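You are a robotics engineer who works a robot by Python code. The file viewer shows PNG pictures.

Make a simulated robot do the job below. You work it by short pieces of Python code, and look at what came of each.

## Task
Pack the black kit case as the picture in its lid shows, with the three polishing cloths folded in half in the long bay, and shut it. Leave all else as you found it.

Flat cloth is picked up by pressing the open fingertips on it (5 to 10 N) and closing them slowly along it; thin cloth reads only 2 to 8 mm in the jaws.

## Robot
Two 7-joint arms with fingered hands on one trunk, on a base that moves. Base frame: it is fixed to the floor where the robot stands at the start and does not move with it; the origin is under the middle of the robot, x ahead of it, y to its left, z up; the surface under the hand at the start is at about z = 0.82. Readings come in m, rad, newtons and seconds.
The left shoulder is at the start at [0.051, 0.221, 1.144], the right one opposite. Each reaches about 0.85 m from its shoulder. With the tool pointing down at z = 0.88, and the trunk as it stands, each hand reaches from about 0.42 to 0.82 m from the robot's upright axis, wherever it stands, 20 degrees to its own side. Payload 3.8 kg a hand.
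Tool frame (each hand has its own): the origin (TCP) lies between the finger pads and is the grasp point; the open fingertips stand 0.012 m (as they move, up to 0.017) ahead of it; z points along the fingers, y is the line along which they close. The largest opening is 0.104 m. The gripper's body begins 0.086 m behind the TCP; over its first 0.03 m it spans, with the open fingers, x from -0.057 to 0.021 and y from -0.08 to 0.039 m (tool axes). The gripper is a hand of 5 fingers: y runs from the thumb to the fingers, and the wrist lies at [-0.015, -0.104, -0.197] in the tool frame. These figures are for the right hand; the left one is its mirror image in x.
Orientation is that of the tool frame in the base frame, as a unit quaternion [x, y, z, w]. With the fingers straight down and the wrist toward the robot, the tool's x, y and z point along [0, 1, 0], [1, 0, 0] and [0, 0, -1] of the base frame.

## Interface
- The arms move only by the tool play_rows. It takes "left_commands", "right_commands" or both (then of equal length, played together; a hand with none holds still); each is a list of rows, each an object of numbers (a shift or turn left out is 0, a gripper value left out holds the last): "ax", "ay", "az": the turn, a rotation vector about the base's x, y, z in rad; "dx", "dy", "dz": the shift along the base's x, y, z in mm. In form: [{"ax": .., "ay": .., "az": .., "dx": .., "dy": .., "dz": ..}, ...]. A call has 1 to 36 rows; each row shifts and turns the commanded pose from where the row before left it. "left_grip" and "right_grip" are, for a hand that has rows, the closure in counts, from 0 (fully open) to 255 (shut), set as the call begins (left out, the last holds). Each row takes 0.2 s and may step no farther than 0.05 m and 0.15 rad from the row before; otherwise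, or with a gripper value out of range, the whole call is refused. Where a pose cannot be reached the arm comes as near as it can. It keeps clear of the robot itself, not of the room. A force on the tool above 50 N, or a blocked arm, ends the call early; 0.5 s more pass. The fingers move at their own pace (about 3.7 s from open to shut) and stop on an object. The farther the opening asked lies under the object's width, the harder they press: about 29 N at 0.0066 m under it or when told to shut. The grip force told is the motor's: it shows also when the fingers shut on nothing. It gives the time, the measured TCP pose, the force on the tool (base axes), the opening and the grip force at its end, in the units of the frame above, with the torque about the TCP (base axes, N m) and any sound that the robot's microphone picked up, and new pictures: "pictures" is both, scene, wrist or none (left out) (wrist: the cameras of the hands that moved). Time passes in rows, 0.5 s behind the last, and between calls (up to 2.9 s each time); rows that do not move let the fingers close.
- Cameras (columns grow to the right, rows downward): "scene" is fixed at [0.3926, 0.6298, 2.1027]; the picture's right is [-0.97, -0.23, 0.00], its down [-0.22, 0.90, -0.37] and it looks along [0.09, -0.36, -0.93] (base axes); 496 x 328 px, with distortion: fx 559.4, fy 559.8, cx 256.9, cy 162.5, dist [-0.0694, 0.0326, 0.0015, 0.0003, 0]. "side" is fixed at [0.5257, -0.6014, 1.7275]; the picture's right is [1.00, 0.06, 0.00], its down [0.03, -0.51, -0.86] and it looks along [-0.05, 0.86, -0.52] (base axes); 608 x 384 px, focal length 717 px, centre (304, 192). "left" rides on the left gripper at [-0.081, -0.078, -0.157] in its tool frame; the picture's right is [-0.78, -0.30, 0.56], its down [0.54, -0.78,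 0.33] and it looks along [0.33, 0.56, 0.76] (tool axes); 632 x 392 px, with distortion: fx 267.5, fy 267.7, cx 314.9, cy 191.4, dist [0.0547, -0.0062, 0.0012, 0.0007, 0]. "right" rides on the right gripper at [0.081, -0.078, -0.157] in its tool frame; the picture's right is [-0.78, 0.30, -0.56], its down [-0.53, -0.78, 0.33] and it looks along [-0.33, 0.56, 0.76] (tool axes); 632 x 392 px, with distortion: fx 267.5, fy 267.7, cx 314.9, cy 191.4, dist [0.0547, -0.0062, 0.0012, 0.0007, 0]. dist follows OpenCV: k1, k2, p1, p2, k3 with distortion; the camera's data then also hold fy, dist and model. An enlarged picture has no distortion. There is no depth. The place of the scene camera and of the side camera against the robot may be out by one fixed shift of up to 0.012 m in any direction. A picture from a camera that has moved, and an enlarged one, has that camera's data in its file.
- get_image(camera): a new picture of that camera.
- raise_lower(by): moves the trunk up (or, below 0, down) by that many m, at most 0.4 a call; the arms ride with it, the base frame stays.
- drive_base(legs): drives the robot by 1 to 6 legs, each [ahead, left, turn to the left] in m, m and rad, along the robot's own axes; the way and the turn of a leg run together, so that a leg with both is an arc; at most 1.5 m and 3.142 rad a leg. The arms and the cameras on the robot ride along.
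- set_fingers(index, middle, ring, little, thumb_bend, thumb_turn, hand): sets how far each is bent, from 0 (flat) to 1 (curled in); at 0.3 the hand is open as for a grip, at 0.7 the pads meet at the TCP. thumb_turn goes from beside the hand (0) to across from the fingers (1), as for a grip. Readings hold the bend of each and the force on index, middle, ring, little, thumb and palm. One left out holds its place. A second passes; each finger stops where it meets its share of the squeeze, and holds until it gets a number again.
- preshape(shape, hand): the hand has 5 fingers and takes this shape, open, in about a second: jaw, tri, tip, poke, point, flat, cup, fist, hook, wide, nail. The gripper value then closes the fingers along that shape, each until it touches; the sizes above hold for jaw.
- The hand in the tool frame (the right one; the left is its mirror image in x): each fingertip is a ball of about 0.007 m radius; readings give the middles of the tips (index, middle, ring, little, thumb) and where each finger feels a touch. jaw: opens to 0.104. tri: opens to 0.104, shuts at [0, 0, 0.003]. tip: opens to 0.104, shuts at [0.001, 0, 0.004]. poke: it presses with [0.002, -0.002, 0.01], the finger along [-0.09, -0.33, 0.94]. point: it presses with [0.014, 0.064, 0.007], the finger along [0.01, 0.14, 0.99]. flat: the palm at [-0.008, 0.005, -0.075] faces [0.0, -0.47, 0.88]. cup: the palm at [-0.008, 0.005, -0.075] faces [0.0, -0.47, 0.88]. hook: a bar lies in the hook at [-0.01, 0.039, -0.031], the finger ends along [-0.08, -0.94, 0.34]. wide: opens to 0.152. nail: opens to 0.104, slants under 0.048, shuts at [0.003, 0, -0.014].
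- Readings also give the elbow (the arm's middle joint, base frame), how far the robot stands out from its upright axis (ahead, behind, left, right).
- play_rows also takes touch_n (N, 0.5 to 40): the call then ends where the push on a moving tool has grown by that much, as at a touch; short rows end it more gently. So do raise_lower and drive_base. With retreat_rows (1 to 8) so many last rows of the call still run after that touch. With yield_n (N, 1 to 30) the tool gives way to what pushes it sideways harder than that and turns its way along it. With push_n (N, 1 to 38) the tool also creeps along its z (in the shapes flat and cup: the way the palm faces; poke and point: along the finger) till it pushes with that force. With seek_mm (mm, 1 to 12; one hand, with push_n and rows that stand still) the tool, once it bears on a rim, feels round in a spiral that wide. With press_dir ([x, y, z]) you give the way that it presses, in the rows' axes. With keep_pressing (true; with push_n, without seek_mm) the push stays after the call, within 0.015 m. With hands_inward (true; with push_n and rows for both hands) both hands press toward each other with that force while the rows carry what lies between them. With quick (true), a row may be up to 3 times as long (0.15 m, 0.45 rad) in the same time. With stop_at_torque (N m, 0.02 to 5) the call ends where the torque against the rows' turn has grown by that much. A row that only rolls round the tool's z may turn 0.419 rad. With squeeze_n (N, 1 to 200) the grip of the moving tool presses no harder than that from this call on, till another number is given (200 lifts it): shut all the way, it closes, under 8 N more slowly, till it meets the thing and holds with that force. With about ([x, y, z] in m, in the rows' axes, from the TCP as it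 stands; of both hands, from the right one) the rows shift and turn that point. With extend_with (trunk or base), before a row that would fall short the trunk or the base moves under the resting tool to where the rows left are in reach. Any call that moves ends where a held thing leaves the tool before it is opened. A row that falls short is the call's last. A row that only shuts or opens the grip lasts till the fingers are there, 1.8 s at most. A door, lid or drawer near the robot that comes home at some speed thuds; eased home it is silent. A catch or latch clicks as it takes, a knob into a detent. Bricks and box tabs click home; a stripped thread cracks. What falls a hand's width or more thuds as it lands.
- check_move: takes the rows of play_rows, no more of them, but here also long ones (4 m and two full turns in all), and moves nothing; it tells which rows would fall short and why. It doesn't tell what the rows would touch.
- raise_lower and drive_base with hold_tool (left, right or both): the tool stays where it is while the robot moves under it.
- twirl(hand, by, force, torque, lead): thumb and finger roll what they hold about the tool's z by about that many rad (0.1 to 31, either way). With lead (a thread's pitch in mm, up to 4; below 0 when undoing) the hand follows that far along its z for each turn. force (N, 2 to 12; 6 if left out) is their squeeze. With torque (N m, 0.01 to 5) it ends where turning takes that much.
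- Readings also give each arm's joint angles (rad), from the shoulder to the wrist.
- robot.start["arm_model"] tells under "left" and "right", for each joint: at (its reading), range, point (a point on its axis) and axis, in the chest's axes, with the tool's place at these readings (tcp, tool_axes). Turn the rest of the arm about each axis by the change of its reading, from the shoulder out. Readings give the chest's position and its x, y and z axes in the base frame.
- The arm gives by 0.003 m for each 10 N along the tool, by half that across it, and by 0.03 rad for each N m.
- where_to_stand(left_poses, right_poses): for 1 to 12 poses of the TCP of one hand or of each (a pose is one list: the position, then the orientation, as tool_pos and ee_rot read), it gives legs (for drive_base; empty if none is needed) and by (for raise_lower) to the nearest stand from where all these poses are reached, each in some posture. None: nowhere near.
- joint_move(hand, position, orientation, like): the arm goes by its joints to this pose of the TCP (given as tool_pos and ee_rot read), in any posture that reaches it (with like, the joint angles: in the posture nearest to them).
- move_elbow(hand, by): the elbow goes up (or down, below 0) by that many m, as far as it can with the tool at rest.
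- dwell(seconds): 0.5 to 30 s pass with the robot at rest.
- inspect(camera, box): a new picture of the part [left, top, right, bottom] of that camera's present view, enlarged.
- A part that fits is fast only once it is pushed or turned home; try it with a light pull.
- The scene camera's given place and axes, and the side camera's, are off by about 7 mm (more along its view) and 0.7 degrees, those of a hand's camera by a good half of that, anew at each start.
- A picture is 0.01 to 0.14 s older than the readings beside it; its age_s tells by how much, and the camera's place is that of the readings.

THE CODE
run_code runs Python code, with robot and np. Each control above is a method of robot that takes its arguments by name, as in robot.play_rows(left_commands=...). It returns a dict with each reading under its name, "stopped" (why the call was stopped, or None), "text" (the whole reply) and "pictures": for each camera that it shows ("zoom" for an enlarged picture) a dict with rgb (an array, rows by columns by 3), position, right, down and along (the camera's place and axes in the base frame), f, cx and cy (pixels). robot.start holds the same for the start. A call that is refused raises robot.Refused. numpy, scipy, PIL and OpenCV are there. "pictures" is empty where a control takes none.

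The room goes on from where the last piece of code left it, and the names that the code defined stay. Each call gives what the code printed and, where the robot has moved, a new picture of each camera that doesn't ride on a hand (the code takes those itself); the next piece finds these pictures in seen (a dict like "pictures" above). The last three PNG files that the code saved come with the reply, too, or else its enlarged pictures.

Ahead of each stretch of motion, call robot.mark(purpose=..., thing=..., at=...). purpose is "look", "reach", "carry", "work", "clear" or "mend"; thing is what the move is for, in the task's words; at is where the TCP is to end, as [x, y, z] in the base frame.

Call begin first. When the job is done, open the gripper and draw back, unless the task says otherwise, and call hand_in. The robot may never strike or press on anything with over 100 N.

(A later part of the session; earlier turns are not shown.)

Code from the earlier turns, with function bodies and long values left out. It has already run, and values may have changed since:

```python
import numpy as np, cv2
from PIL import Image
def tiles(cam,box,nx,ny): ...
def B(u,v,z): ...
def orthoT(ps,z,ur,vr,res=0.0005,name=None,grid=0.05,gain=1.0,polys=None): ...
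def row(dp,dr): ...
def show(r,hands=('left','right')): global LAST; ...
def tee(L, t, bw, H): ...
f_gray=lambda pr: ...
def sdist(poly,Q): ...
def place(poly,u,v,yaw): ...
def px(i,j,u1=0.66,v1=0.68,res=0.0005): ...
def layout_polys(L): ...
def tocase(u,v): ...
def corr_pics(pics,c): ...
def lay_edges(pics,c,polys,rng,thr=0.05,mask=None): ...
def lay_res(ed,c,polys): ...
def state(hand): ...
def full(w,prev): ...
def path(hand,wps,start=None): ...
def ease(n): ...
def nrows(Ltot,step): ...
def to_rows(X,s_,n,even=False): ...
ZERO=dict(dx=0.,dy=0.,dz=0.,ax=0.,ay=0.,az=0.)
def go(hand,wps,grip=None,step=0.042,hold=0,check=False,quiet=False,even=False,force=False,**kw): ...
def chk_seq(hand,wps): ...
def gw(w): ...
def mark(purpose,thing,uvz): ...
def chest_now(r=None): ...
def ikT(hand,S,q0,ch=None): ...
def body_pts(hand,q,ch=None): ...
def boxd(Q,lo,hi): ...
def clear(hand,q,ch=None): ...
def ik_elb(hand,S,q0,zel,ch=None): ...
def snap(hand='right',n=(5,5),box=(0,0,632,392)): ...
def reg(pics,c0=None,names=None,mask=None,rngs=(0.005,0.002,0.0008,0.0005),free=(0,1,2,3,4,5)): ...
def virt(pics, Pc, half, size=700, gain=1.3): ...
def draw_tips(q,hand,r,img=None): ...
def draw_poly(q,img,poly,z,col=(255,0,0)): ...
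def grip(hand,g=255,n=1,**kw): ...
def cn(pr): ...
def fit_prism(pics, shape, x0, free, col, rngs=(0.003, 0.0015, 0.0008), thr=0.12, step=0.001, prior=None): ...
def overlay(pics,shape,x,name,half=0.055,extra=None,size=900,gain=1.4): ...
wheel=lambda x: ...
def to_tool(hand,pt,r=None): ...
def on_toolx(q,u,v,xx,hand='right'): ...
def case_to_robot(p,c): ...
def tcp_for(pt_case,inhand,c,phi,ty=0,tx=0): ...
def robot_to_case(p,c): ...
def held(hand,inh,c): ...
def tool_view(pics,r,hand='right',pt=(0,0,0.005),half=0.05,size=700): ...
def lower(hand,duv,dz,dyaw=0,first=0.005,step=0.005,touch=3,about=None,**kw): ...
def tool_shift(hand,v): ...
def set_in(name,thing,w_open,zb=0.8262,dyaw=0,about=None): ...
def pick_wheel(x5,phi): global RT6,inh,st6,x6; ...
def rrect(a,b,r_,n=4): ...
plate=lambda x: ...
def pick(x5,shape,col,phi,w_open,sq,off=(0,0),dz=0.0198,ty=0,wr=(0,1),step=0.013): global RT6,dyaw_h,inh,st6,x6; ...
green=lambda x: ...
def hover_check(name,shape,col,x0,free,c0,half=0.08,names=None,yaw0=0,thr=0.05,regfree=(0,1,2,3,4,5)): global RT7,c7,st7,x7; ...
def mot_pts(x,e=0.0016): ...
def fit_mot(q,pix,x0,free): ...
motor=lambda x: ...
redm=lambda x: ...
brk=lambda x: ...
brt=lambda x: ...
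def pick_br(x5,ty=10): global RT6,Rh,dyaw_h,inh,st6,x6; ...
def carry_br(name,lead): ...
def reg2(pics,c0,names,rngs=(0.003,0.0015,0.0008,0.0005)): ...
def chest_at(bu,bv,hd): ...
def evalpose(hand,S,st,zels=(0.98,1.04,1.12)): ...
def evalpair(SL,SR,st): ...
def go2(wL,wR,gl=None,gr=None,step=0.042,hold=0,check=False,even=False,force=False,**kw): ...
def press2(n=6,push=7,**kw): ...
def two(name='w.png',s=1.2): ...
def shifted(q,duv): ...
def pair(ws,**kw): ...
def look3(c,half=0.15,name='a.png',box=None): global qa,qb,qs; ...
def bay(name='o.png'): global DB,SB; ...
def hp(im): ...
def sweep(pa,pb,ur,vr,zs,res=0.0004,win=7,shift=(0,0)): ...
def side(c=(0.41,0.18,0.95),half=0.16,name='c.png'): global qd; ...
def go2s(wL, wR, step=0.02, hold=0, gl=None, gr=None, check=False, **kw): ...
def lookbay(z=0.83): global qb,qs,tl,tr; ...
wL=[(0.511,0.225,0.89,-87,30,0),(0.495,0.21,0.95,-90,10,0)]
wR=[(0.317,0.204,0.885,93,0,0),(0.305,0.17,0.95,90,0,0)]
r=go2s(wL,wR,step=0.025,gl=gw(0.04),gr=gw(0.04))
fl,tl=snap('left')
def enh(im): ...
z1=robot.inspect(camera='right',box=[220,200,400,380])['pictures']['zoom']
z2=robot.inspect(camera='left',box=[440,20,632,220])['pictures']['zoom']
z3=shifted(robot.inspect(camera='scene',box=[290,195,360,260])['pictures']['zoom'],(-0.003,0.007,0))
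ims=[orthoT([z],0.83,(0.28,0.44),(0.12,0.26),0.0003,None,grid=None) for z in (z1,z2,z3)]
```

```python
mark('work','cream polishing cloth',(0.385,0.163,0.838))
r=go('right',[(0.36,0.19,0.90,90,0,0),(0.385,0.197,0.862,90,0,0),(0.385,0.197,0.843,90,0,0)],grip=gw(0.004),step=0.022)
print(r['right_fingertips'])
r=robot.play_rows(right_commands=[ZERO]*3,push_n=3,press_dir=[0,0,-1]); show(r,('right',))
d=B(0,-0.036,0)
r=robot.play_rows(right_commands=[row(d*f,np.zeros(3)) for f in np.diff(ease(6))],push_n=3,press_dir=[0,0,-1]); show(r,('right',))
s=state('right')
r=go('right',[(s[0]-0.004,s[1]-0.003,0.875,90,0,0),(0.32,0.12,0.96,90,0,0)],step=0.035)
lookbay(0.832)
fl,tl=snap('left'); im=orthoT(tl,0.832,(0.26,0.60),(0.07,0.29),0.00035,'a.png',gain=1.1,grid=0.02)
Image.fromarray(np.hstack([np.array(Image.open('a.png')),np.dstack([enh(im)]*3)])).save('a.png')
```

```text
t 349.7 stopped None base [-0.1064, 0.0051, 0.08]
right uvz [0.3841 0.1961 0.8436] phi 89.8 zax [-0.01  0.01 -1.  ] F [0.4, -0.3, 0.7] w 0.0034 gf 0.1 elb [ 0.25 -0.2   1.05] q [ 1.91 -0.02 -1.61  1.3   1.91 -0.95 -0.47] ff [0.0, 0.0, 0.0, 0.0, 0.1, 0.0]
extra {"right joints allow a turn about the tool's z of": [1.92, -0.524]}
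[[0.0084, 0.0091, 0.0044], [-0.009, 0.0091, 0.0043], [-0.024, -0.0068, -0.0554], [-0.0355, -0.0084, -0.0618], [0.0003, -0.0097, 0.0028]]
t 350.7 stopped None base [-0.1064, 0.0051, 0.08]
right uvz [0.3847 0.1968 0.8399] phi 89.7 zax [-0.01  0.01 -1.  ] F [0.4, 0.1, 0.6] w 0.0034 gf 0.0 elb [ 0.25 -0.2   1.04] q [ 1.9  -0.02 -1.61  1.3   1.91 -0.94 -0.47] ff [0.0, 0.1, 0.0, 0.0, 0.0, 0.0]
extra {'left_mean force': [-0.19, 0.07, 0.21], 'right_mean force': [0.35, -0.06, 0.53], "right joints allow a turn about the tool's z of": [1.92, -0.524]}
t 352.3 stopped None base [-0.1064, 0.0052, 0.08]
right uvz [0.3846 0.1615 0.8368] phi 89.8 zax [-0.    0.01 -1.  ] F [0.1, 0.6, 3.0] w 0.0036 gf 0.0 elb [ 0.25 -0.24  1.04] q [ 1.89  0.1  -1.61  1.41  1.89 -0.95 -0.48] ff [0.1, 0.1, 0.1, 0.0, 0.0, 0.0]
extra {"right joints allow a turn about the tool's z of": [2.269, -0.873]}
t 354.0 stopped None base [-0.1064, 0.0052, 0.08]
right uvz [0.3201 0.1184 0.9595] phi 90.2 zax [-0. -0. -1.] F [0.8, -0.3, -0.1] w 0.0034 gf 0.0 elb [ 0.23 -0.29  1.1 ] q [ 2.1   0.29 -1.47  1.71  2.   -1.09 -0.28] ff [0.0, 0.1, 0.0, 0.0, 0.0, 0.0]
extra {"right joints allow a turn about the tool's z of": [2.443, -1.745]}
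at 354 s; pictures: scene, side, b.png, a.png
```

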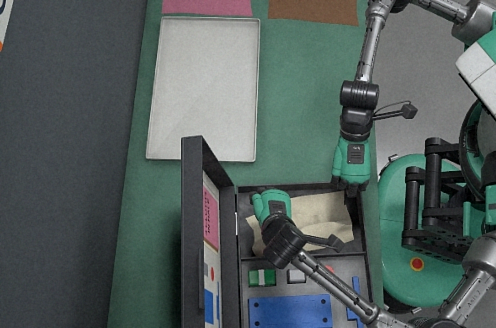

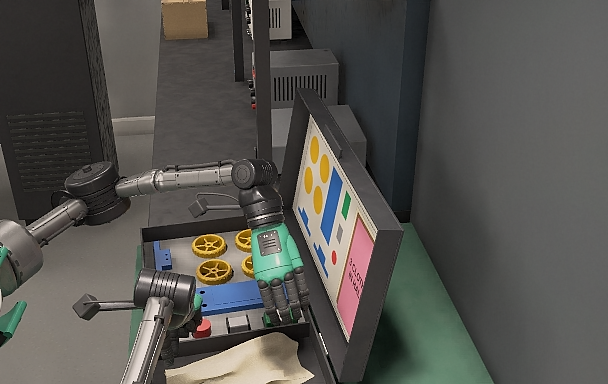

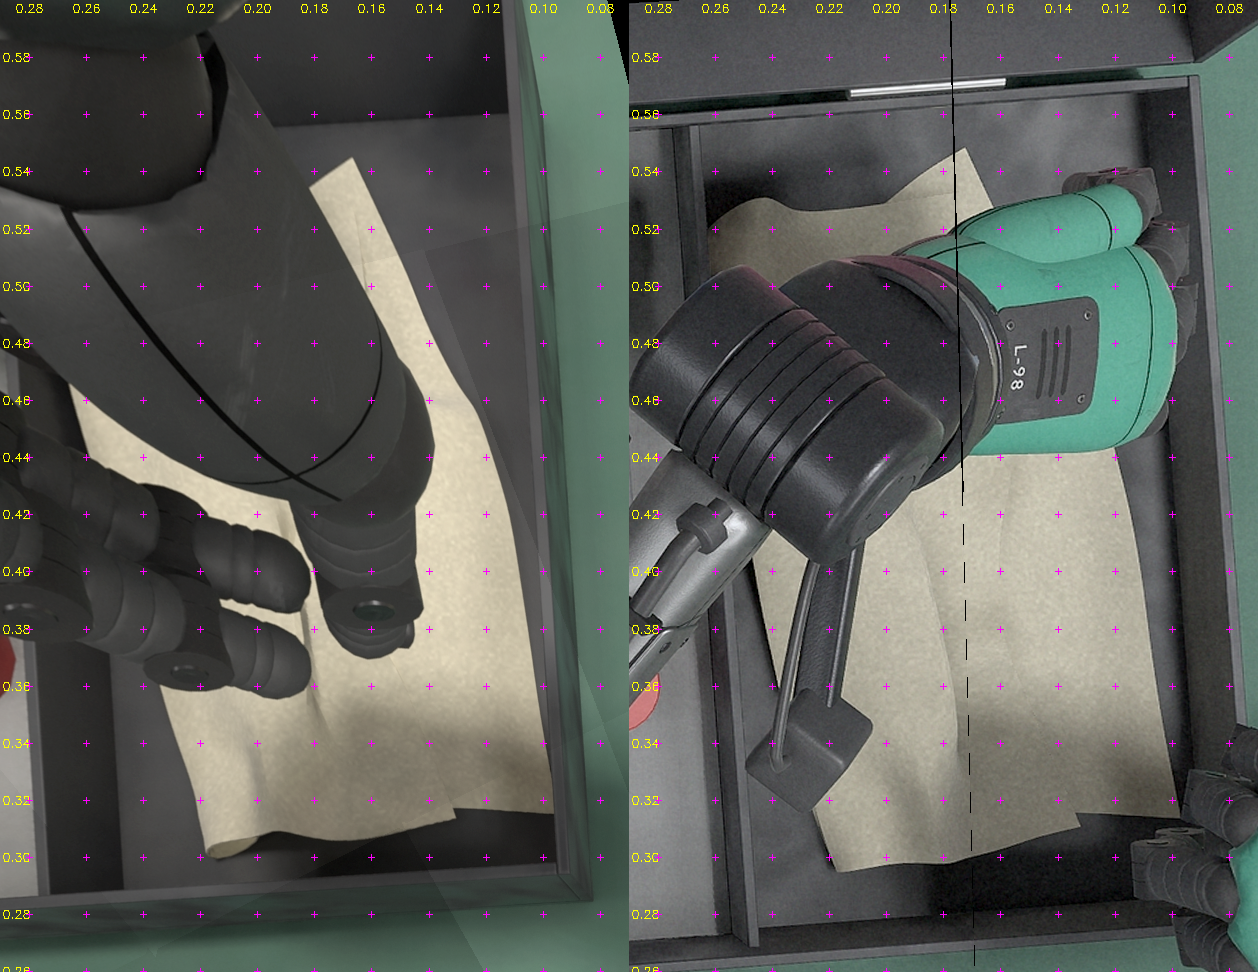

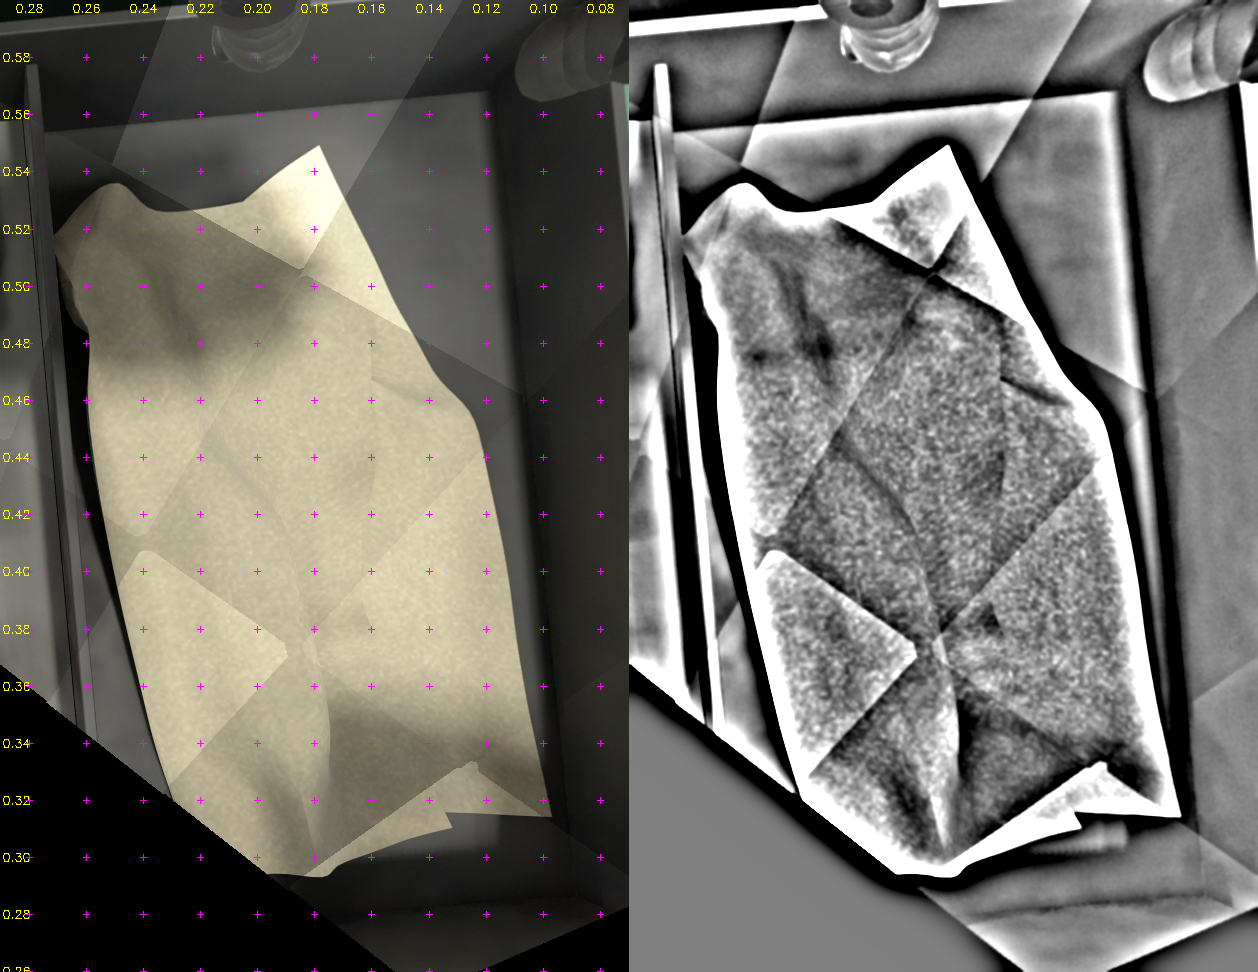

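```python
mark('work','cream polishing cloth',(0.352,0.188,0.838))
r=go('right',[(0.345,0.175,0.90,97,0,0),(0.352,0.188,0.862,100,0,0),(0.352,0.188,0.841,100,0,0)],grip=gw(0.040),step=0.022)
print(r['right_fingertips'])
r=robot.play_rows(right_commands=[ZERO]*4,push_n=4,press_dir=[0,0,-1]); show(r,('right',))
r=robot.play_rows(right_commands=[ZERO]*7,push_n=4,press_dir=[0,0,-1],right_grip=gw(0.076)); show(r,('right',)); print(r['right_fingertips'])
s=state('right')
r=go('right',[(s[0],s[1],0.89,100,0,0),(0.32,0.13,0.96,90,0,0)],step=0.035)
def lookL(z=0.832):
    global tl
    fl,tl=snap('left'); im=orthoT(tl,z,(0.26,0.60),(0.07,0.29),0.00035,'a.png',gain=1.1,grid=0.02)
    zz=robot.inspect(camera='left',box=[300,0,632,392])['pictures']['zoom']; im=orthoT([zz],z,(0.26,0.60),(0.07,0.29),0.00035,None,grid=None)
    Image.fromarray(np.hstack([np.array(Image.open('a.png')),np.dstack([enh(im)]*3)])).save('a.png')
lookbay(0.832); lookL()
```

```text
t 356.2 stopped None base [-0.1064, 0.0051, 0.08]
right uvz [0.3522 0.189  0.8407] phi 99.8 zax [-0. -0. -1.] F [0.4, 0.1, 0.6] w 0.0386 gf 0.0 elb [ 0.25 -0.21  1.04] q [ 1.87  0.01 -1.57  1.38  1.93 -1.02 -0.6 ] ff [0.0, 0.1, 0.0, 0.1, 0.1, 0.0]
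extra {"right joints allow a turn about the tool's z of": [2.269, -0.698]}
[[0.009, 0.0274, 0.0039], [-0.0095, 0.0269, 0.0048], [-0.024, -0.0068, -0.0554], [-0.0355, -0.0084, -0.0618], [0.0007, -0.0279, 0.0031]]
t 357.5 stopped None base [-0.1064, 0.0051, 0.08]
right uvz [0.3517 0.1892 0.8365] phi 99.8 zax [-0. -0. -1.] F [0.1, -0.7, 5.5] w 0.039 gf 0.1 elb [ 0.25 -0.21  1.03] q [ 1.86  0.01 -1.57  1.38  1.92 -1.02 -0.6 ] ff [0.0, 0.0, 0.0, 0.0, 0.0, 0.1]
extra {'left_mean force': [-0.1, 0.12, 0.26], 'right_mean force': [0.43, -0.36, 2.04], "right joints allow a turn about the tool's z of": [2.269, -0.698]}
t 359.8 stopped None base [-0.1064, 0.0052, 0.08]
right uvz [0.3518 0.1895 0.8363] phi 99.8 zax [ 0.  0. -1.] F [0.0, 0.8, 4.2] w 0.0744 gf 0.1 elb [ 0.25 -0.21  1.03] q [ 1.86  0.01 -1.57  1.38  1.92 -1.01 -0.6 ] ff [0.1, 0.1, 0.0, 0.1, 0.1, 0.0]
extra {'left_mean force': [-0.1, 0.01, 0.24], 'right_mean force': [0.65, -1.2, 3.76], "right joints allow a turn about the tool's z of": [2.269, -0.698]}
[[0.0088, 0.0446, 0.0044], [-0.0089, 0.0449, 0.0037], [-0.024, -0.0068, -0.0554], [-0.0355, -0.0084, -0.0618], [-0.0002, -0.0459, 0.003]]
t 361.5 stopped None base [-0.1064, 0.0052, 0.08]
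right uvz [0.3202 0.1288 0.9578] phi 90.1 zax [ 0.01 -0.   -1.  ] F [0.2, 0.0, 0.0] w 0.0744 gf 0.0 elb [ 0.23 -0.28  1.1 ] q [ 2.08  0.26 -1.45  1.69  1.96 -1.09 -0.26] ff [0.0, 0.0, 0.0, 0.0, 0.1, 0.0]
extra {"right joints allow a turn about the tool's z of": [2.443, -1.745]}
at 362 s; pictures: scene, side, b.png, a.png
```

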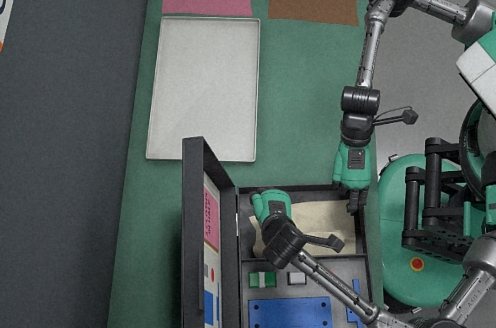

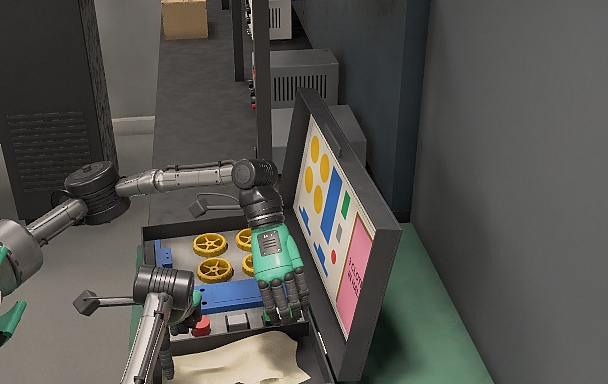

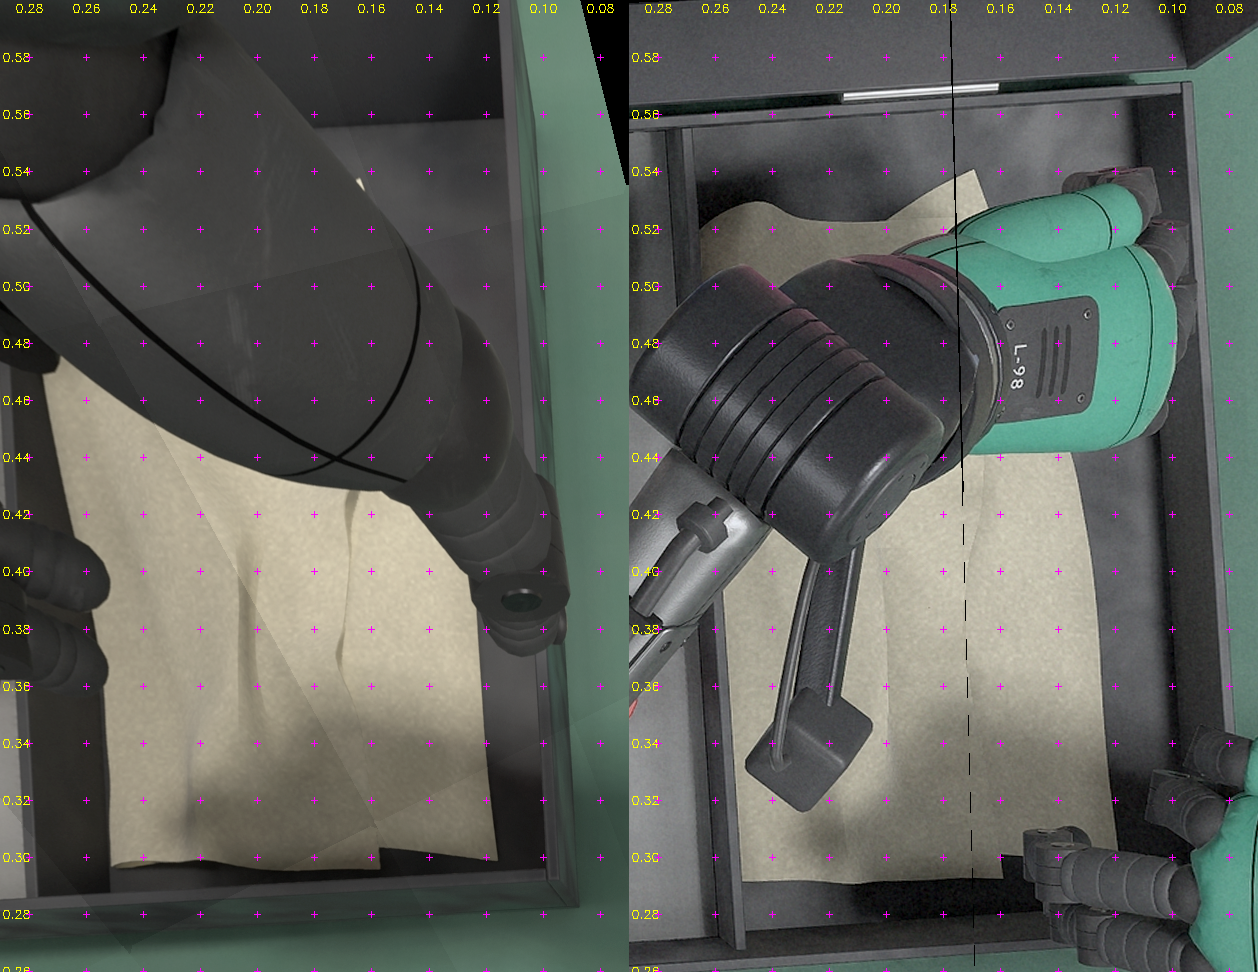

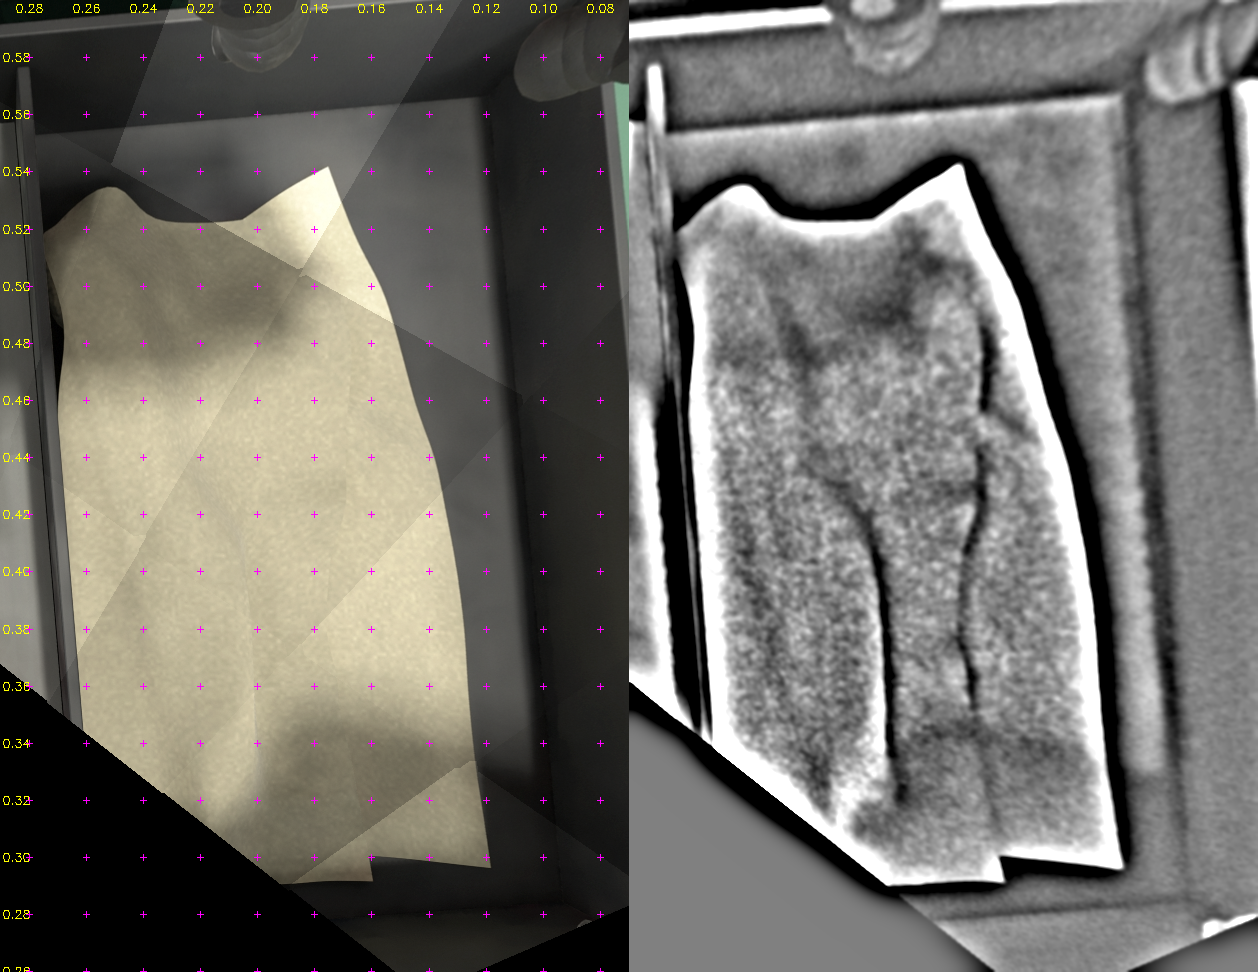

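```python
mark('mend','cream polishing cloth',(0.306,0.2,0.838))
r=go('right',[(0.308,0.19,0.90,90,0,0),(0.306,0.199,0.865,90,0,0),(0.306,0.199,0.841,90,0,0)],grip=gw(0.036),step=0.02)
print(r['right_fingertips'])
assert np.linalg.norm(r['right_contact_force'])<2.5
r=robot.play_rows(right_commands=[ZERO]*4,push_n=5,press_dir=[0,0,-1]); show(r,('right',))
r=robot.play_rows(right_commands=[ZERO]*7,push_n=5,press_dir=[0,0,-1],right_grip=255,squeeze_n=200); show(r,('right',)); print(r['right_fingertips'])
s=state('right')
r=go('right',[(s[0]+0.003,s[1]-0.004,0.868,90,0,0)],step=0.012); print(r['right_fingertips'])
lookbay(0.832); two('w.png')
```

```text
t 364.0 stopped None base [-0.1064, 0.0051, 0.08]
right uvz [0.3054 0.2    0.841 ] phi 89.9 zax [-0.01  0.   -1.  ] F [0.3, -0.2, 0.2] w 0.037 gf 0.0 elb [ 0.25 -0.22  1.06] q [ 1.96  0.05 -1.65  1.63  1.78 -0.86 -0.18] ff [0.0, 0.1, 0.0, 0.1, 0.0, 0.0]
extra {"right joints allow a turn about the tool's z of": [1.92, -1.222]}
[[0.0079, 0.0251, 0.003], [-0.0095, 0.0251, 0.004], [-0.0248, -0.007, -0.0545], [-0.037, -0.0082, -0.0616], [-0.0001, -0.0241, 0.0021]]
t 365.3 stopped None base [-0.1064, 0.0051, 0.08]
right uvz [0.3054 0.2002 0.8373] phi 90.0 zax [-0.01  0.   -1.  ] F [0.3, -0.1, 6.3] w 0.0368 gf 0.1 elb [ 0.25 -0.23  1.06] q [ 1.95  0.06 -1.65  1.63  1.78 -0.85 -0.18] ff [0.0, 0.1, 0.0, 0.0, 0.1, 0.0]
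extra {'left_mean force': [-0.02, 0.17, 0.18], 'right_mean force': [0.31, -0.25, 2.69], "right joints allow a turn about the tool's z of": [1.92, -1.222]}
t 368.6 stopped None base [-0.1064, 0.0051, 0.08]
right uvz [0.3051 0.1999 0.8382] phi 89.9 zax [-0.01  0.   -1.  ] F [-0.3, -0.3, 5.0] w 0.0 gf 29.8 elb [ 0.25 -0.22  1.06] q [ 1.96  0.05 -1.65  1.63  1.78 -0.86 -0.18] ff [0.0, 0.0, 0.0, 0.0, 0.1, 0.0]
extra {'left_mean force': [0.02, 0.2, 0.18], 'right_mean force': [-0.32, -0.26, 4.59], "right joints allow a turn about the tool's z of": [1.92, -1.222]}
[[0.0081, -0.0004, 0.0027], [-0.0082, 0.0045, 0.0038], [-0.0254, -0.005, -0.0642], [-0.0368, -0.0061, -0.0704], [-0.0009, -0.01, 0.0049]]
t 369.8 stopped None base [-0.1064, 0.0052, 0.08]
right uvz [0.3088 0.1952 0.8654] phi 89.9 zax [ 0. -0. -1.] F [0.7, -0.3, 0.4] w 0.0 gf 28.5 elb [ 0.25 -0.23  1.07] q [ 1.98  0.07 -1.6   1.63  1.8  -0.9  -0.18] ff [0.0, 0.1, 0.0, 0.0, 0.1, 0.0]
extra {"right joints allow a turn about the tool's z of": [2.094, -1.222]}
[[0.0081, -0.0004, 0.0027], [-0.0082, 0.0045, 0.0038], [-0.0249, -0.004, -0.0651], [-0.0368, -0.0061, -0.0704], [-0.0009, -0.01, 0.0049]]
at 370 s; pictures: scene, side, b.png, w.png
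```

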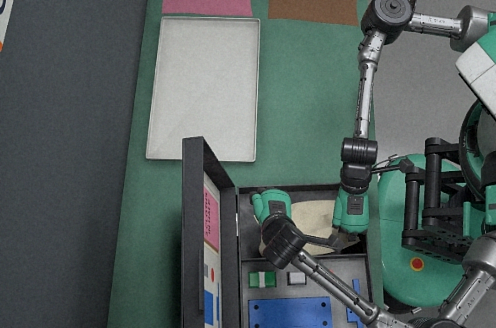

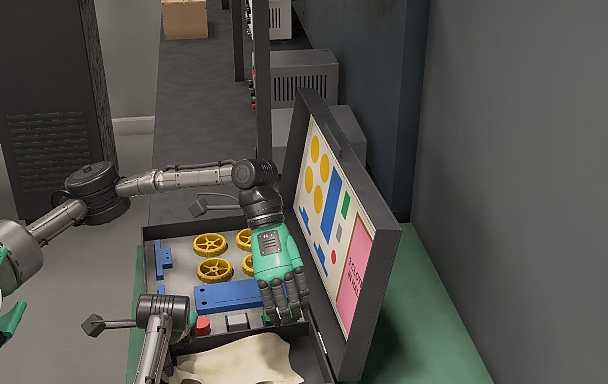

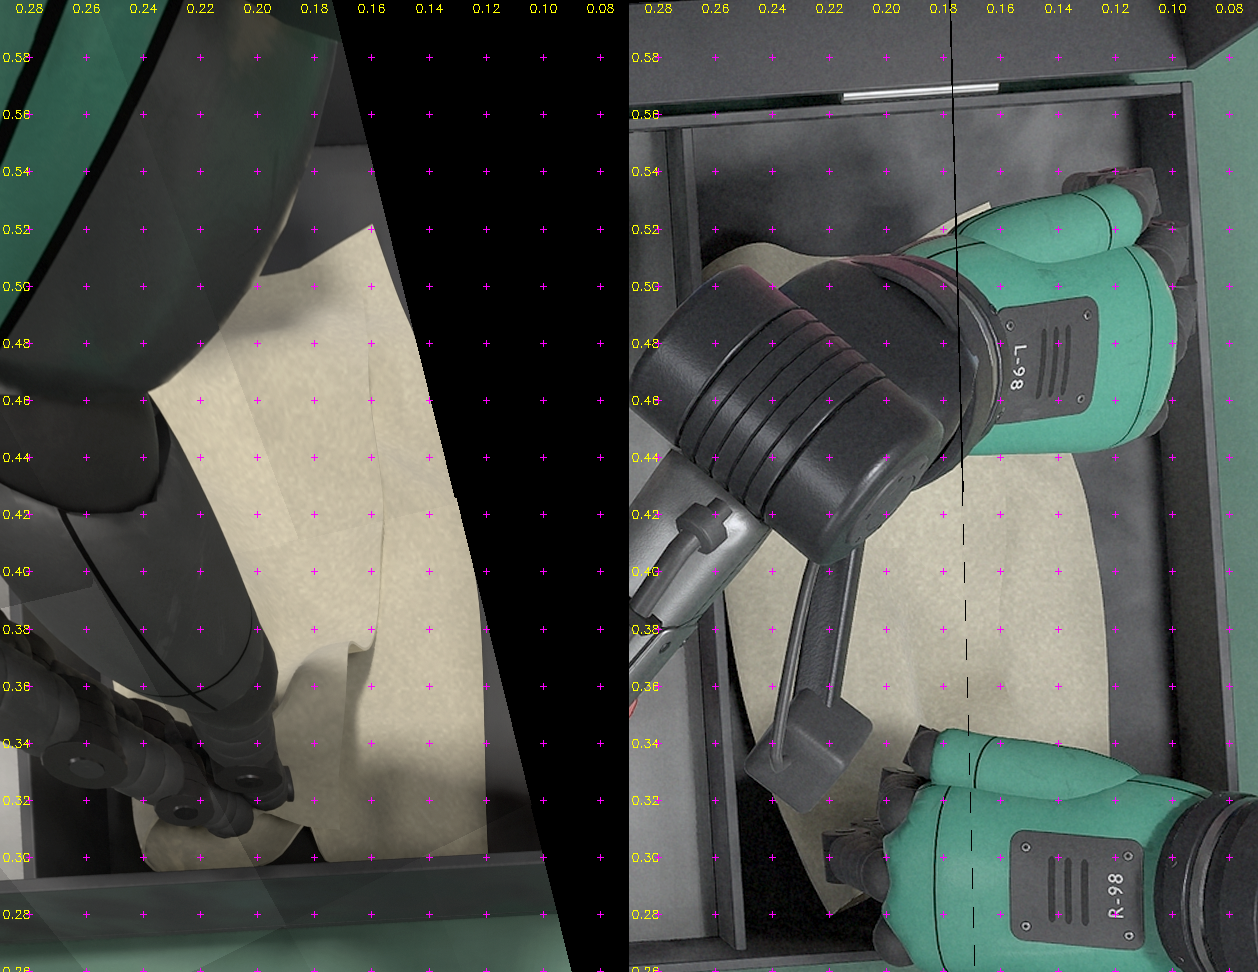

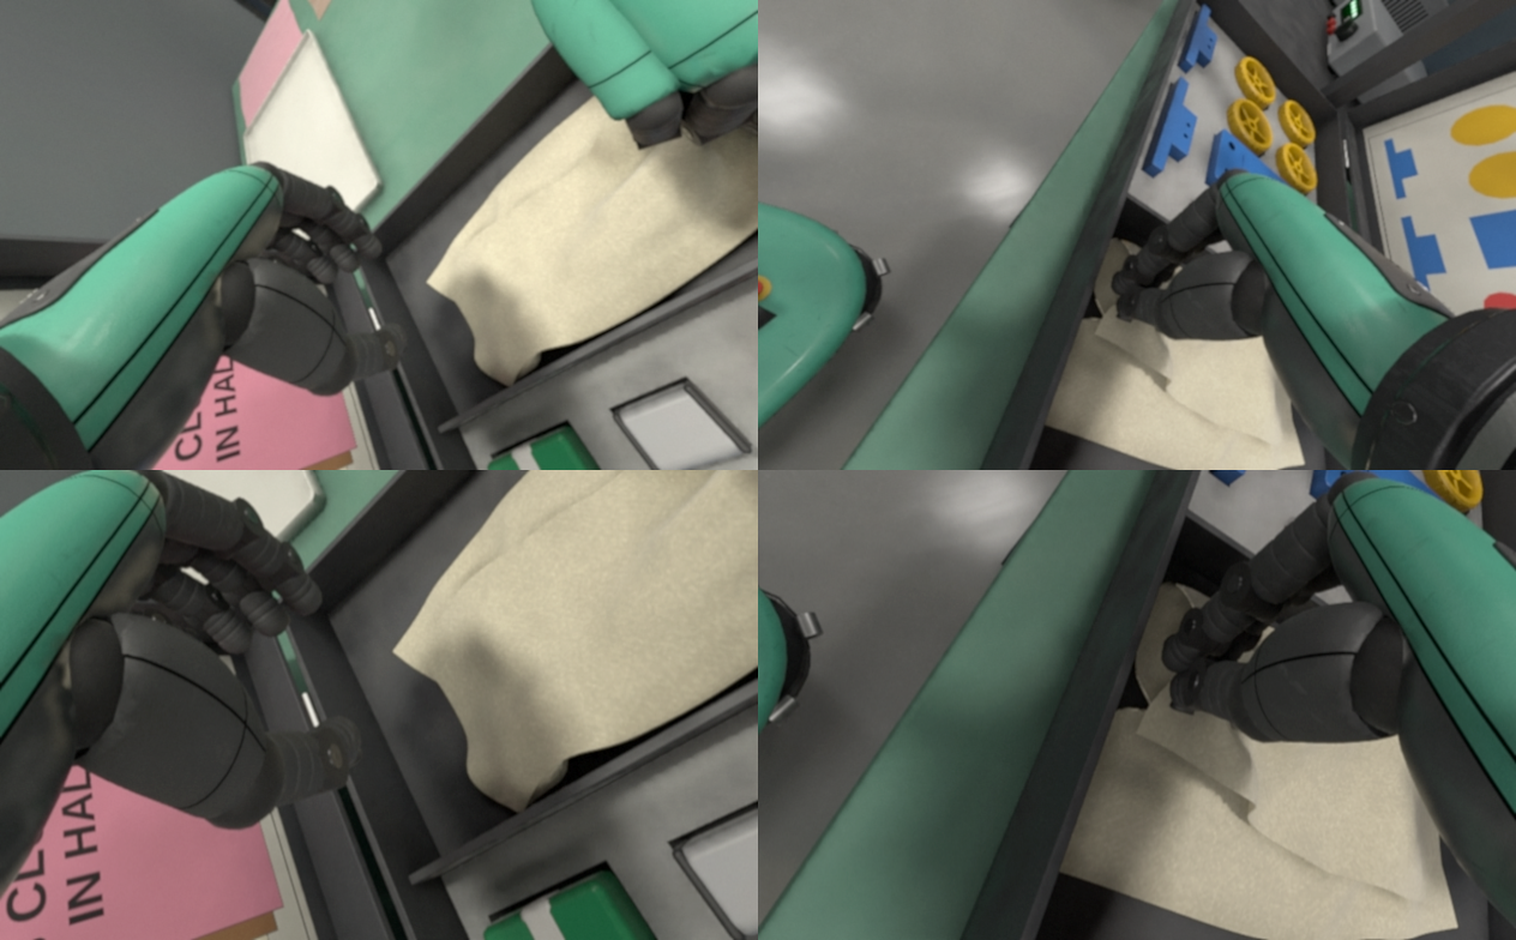

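```python
fr,tr=snap('right'); c=(0.312,0.19,0.85)
qb=virt(tr,B(*c),0.06,750,1.5)
sd=tiles('side',[140,330,240,384],1,1); qd=virt(sd,B(0.33,0.2,0.86),0.06,750,1.5)
Image.fromarray(np.hstack([qb['rgb'],qd['rgb']])).save('a.png')
fl,tl=snap('left'); qa=virt(tl,B(0.34,0.19,0.85),0.08,750,1.2)
sc=[shifted(p,(-0.003,0.007,0)) for p in tiles('scene',[310,190,380,260],1,1)]; qs=virt(sc,B(*c),0.07,750,1.6)
Image.fromarray(np.hstack([qa['rgb'],qs['rgb']])).save('b.png')
```

```text
at 370 s; pictures: a.png, b.png
```

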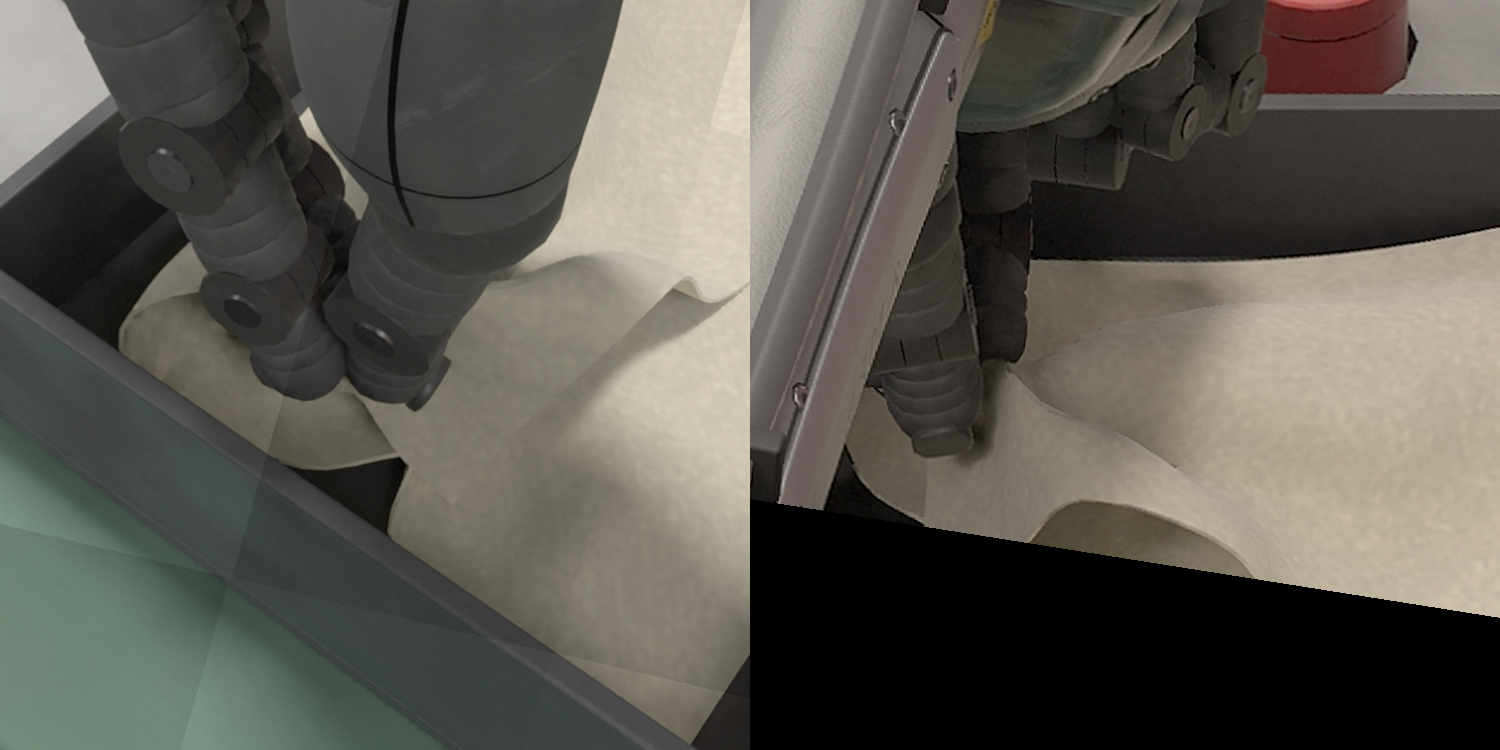

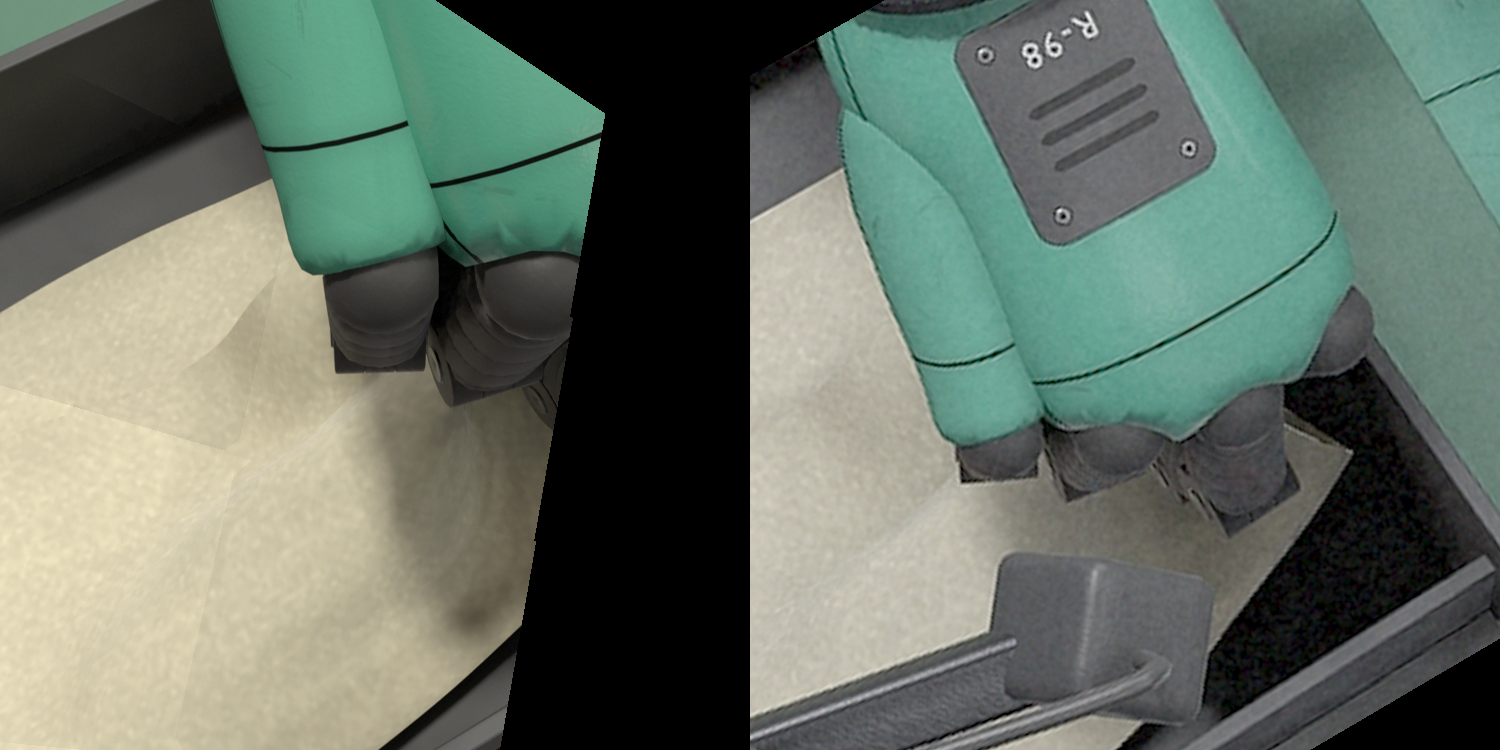

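```python
r=go('right',[(0.318,0.180,0.884,90,0,0)],step=0.012); print(r['right_fingertips'])
fr,tr=snap('right'); c=(0.32,0.175,0.855)
qb=virt(tr,B(*c),0.08,750,1.5)
sd=tiles('side',[140,330,240,384],1,1); qd=virt(sd,B(0.34,0.2,0.87),0.07,750,1.5)
lookbay(0.828)
Image.fromarray(np.hstack([qb['rgb'],qd['rgb']])).save('a.png')
```

```text
t 371.1 stopped None base [-0.1064, 0.0052, 0.08]
right uvz [0.3176 0.1799 0.8837] phi 90.0 zax [-0.01  0.   -1.  ] F [0.5, -0.1, 0.1] w 0.0 gf 29.5 elb [ 0.25 -0.24  1.07] q [ 1.99  0.11 -1.56  1.63  1.84 -0.96 -0.22] ff [0.0, 0.1, 0.0, 0.0, 0.0, 0.0]
extra {"right joints allow a turn about the tool's z of": [2.269, -1.222]}
[[0.0081, -0.0004, 0.0027], [-0.0082, 0.0045, 0.0038], [-0.0249, -0.004, -0.0651], [-0.0368, -0.0061, -0.0704], [-0.0009, -0.01, 0.0049]]
at 371 s; pictures: scene, side, b.png, a.png
```

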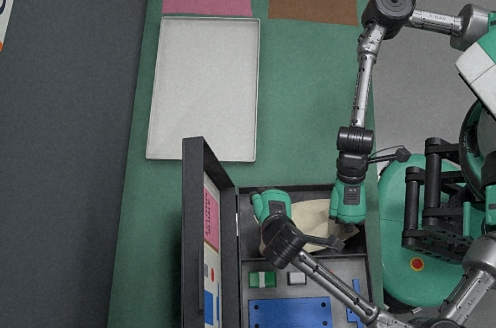

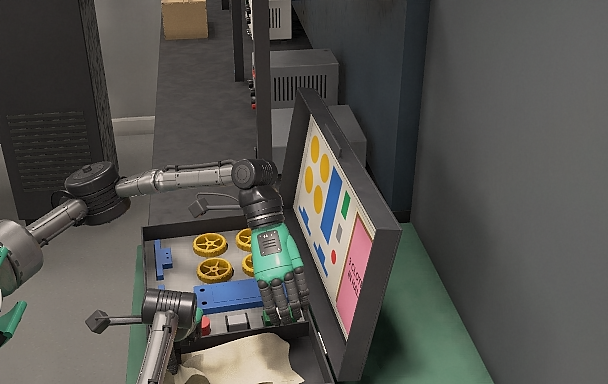

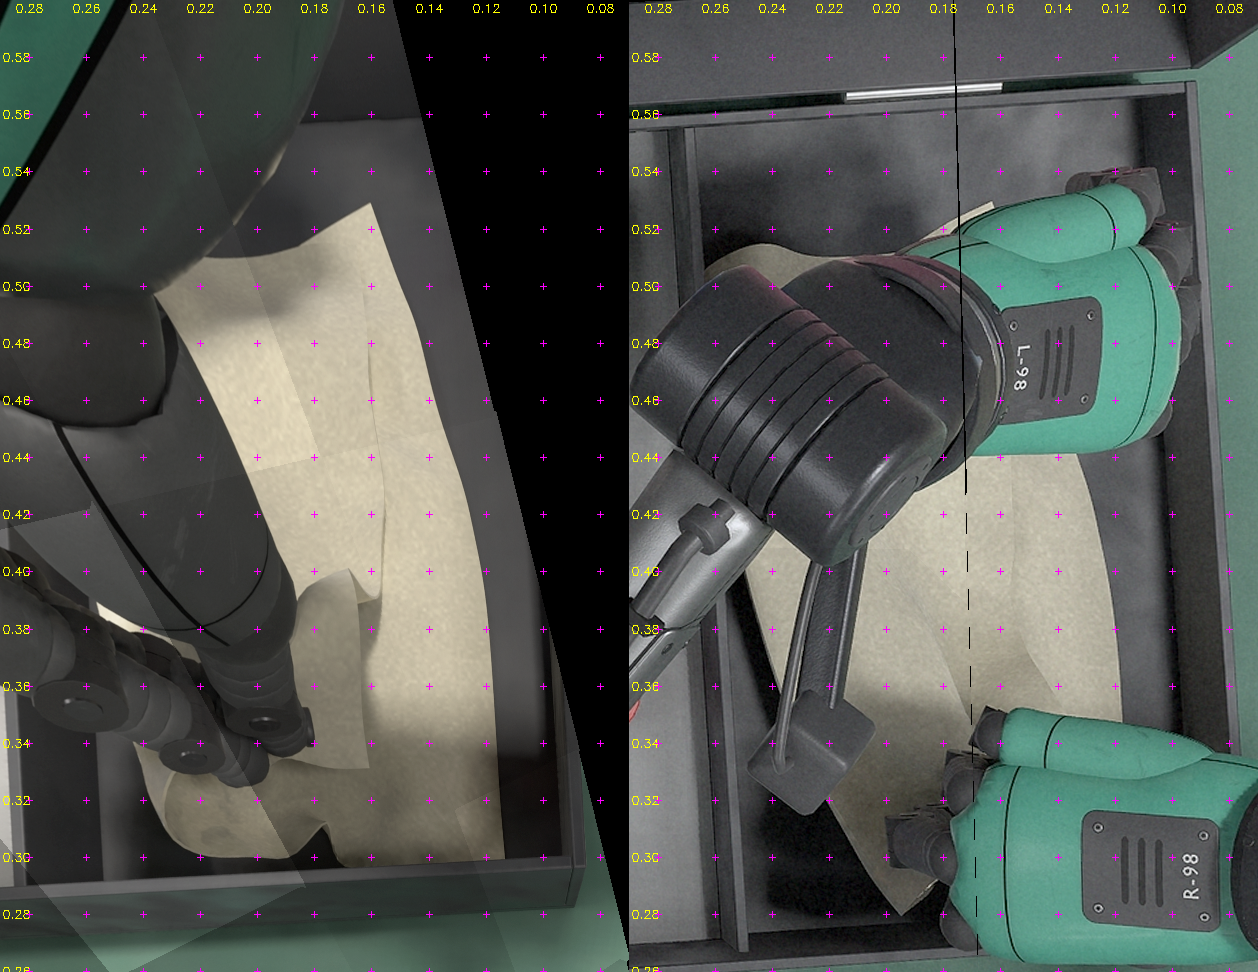

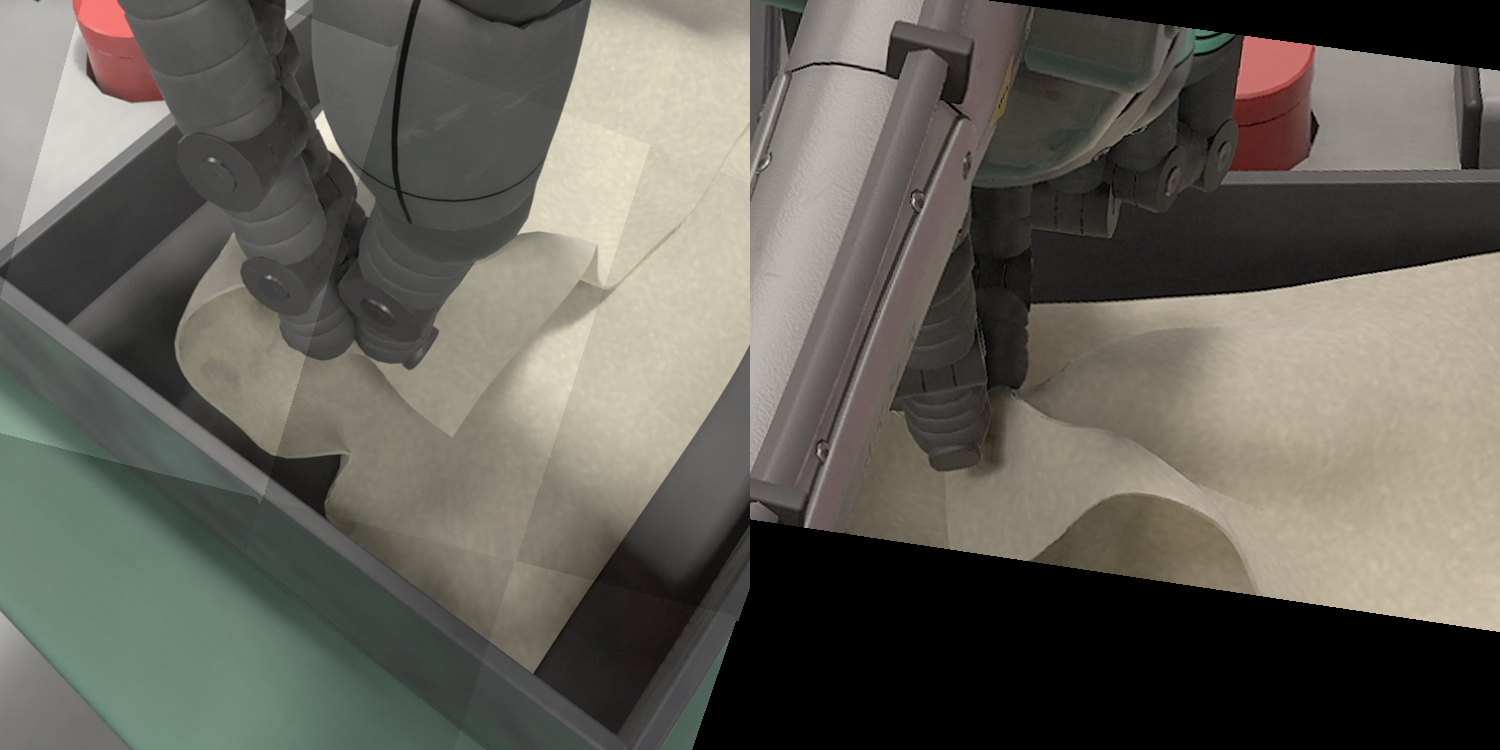

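```python
mark('mend','cream polishing cloth',(0.305,0.154,0.85))
r=go('right',[(0.313,0.155,0.876,90,0,0),(0.306,0.147,0.862,90,0,0),(0.305,0.153,0.850,90,0,0)],step=0.01,hold=1)
fr,tr=snap('right'); c=(0.32,0.16,0.845)
qb=virt(tr,B(*c),0.08,750,1.5); lookbay(0.83); lookL(0.83)
Image.fromarray(qb['rgb']).save('c.png')
```

```text
t 373.3 stopped None base [-0.1064, 0.0051, 0.08]
right uvz [0.3047 0.1532 0.8502] phi 90.1 zax [ 0.01 -0.01 -1.  ] F [0.9, -0.2, 0.9] w 0.0 gf 29.2 elb [ 0.24 -0.27  1.06] q [ 1.97  0.21 -1.63  1.77  1.78 -0.88 -0.19] ff [0.0, 0.0, 0.0, 0.1, 0.0, 0.1]
extra {"right joints allow a turn about the tool's z of": [2.618, -1.745]}
at 373 s; pictures: scene, side, b.png, a.png, c.png
```

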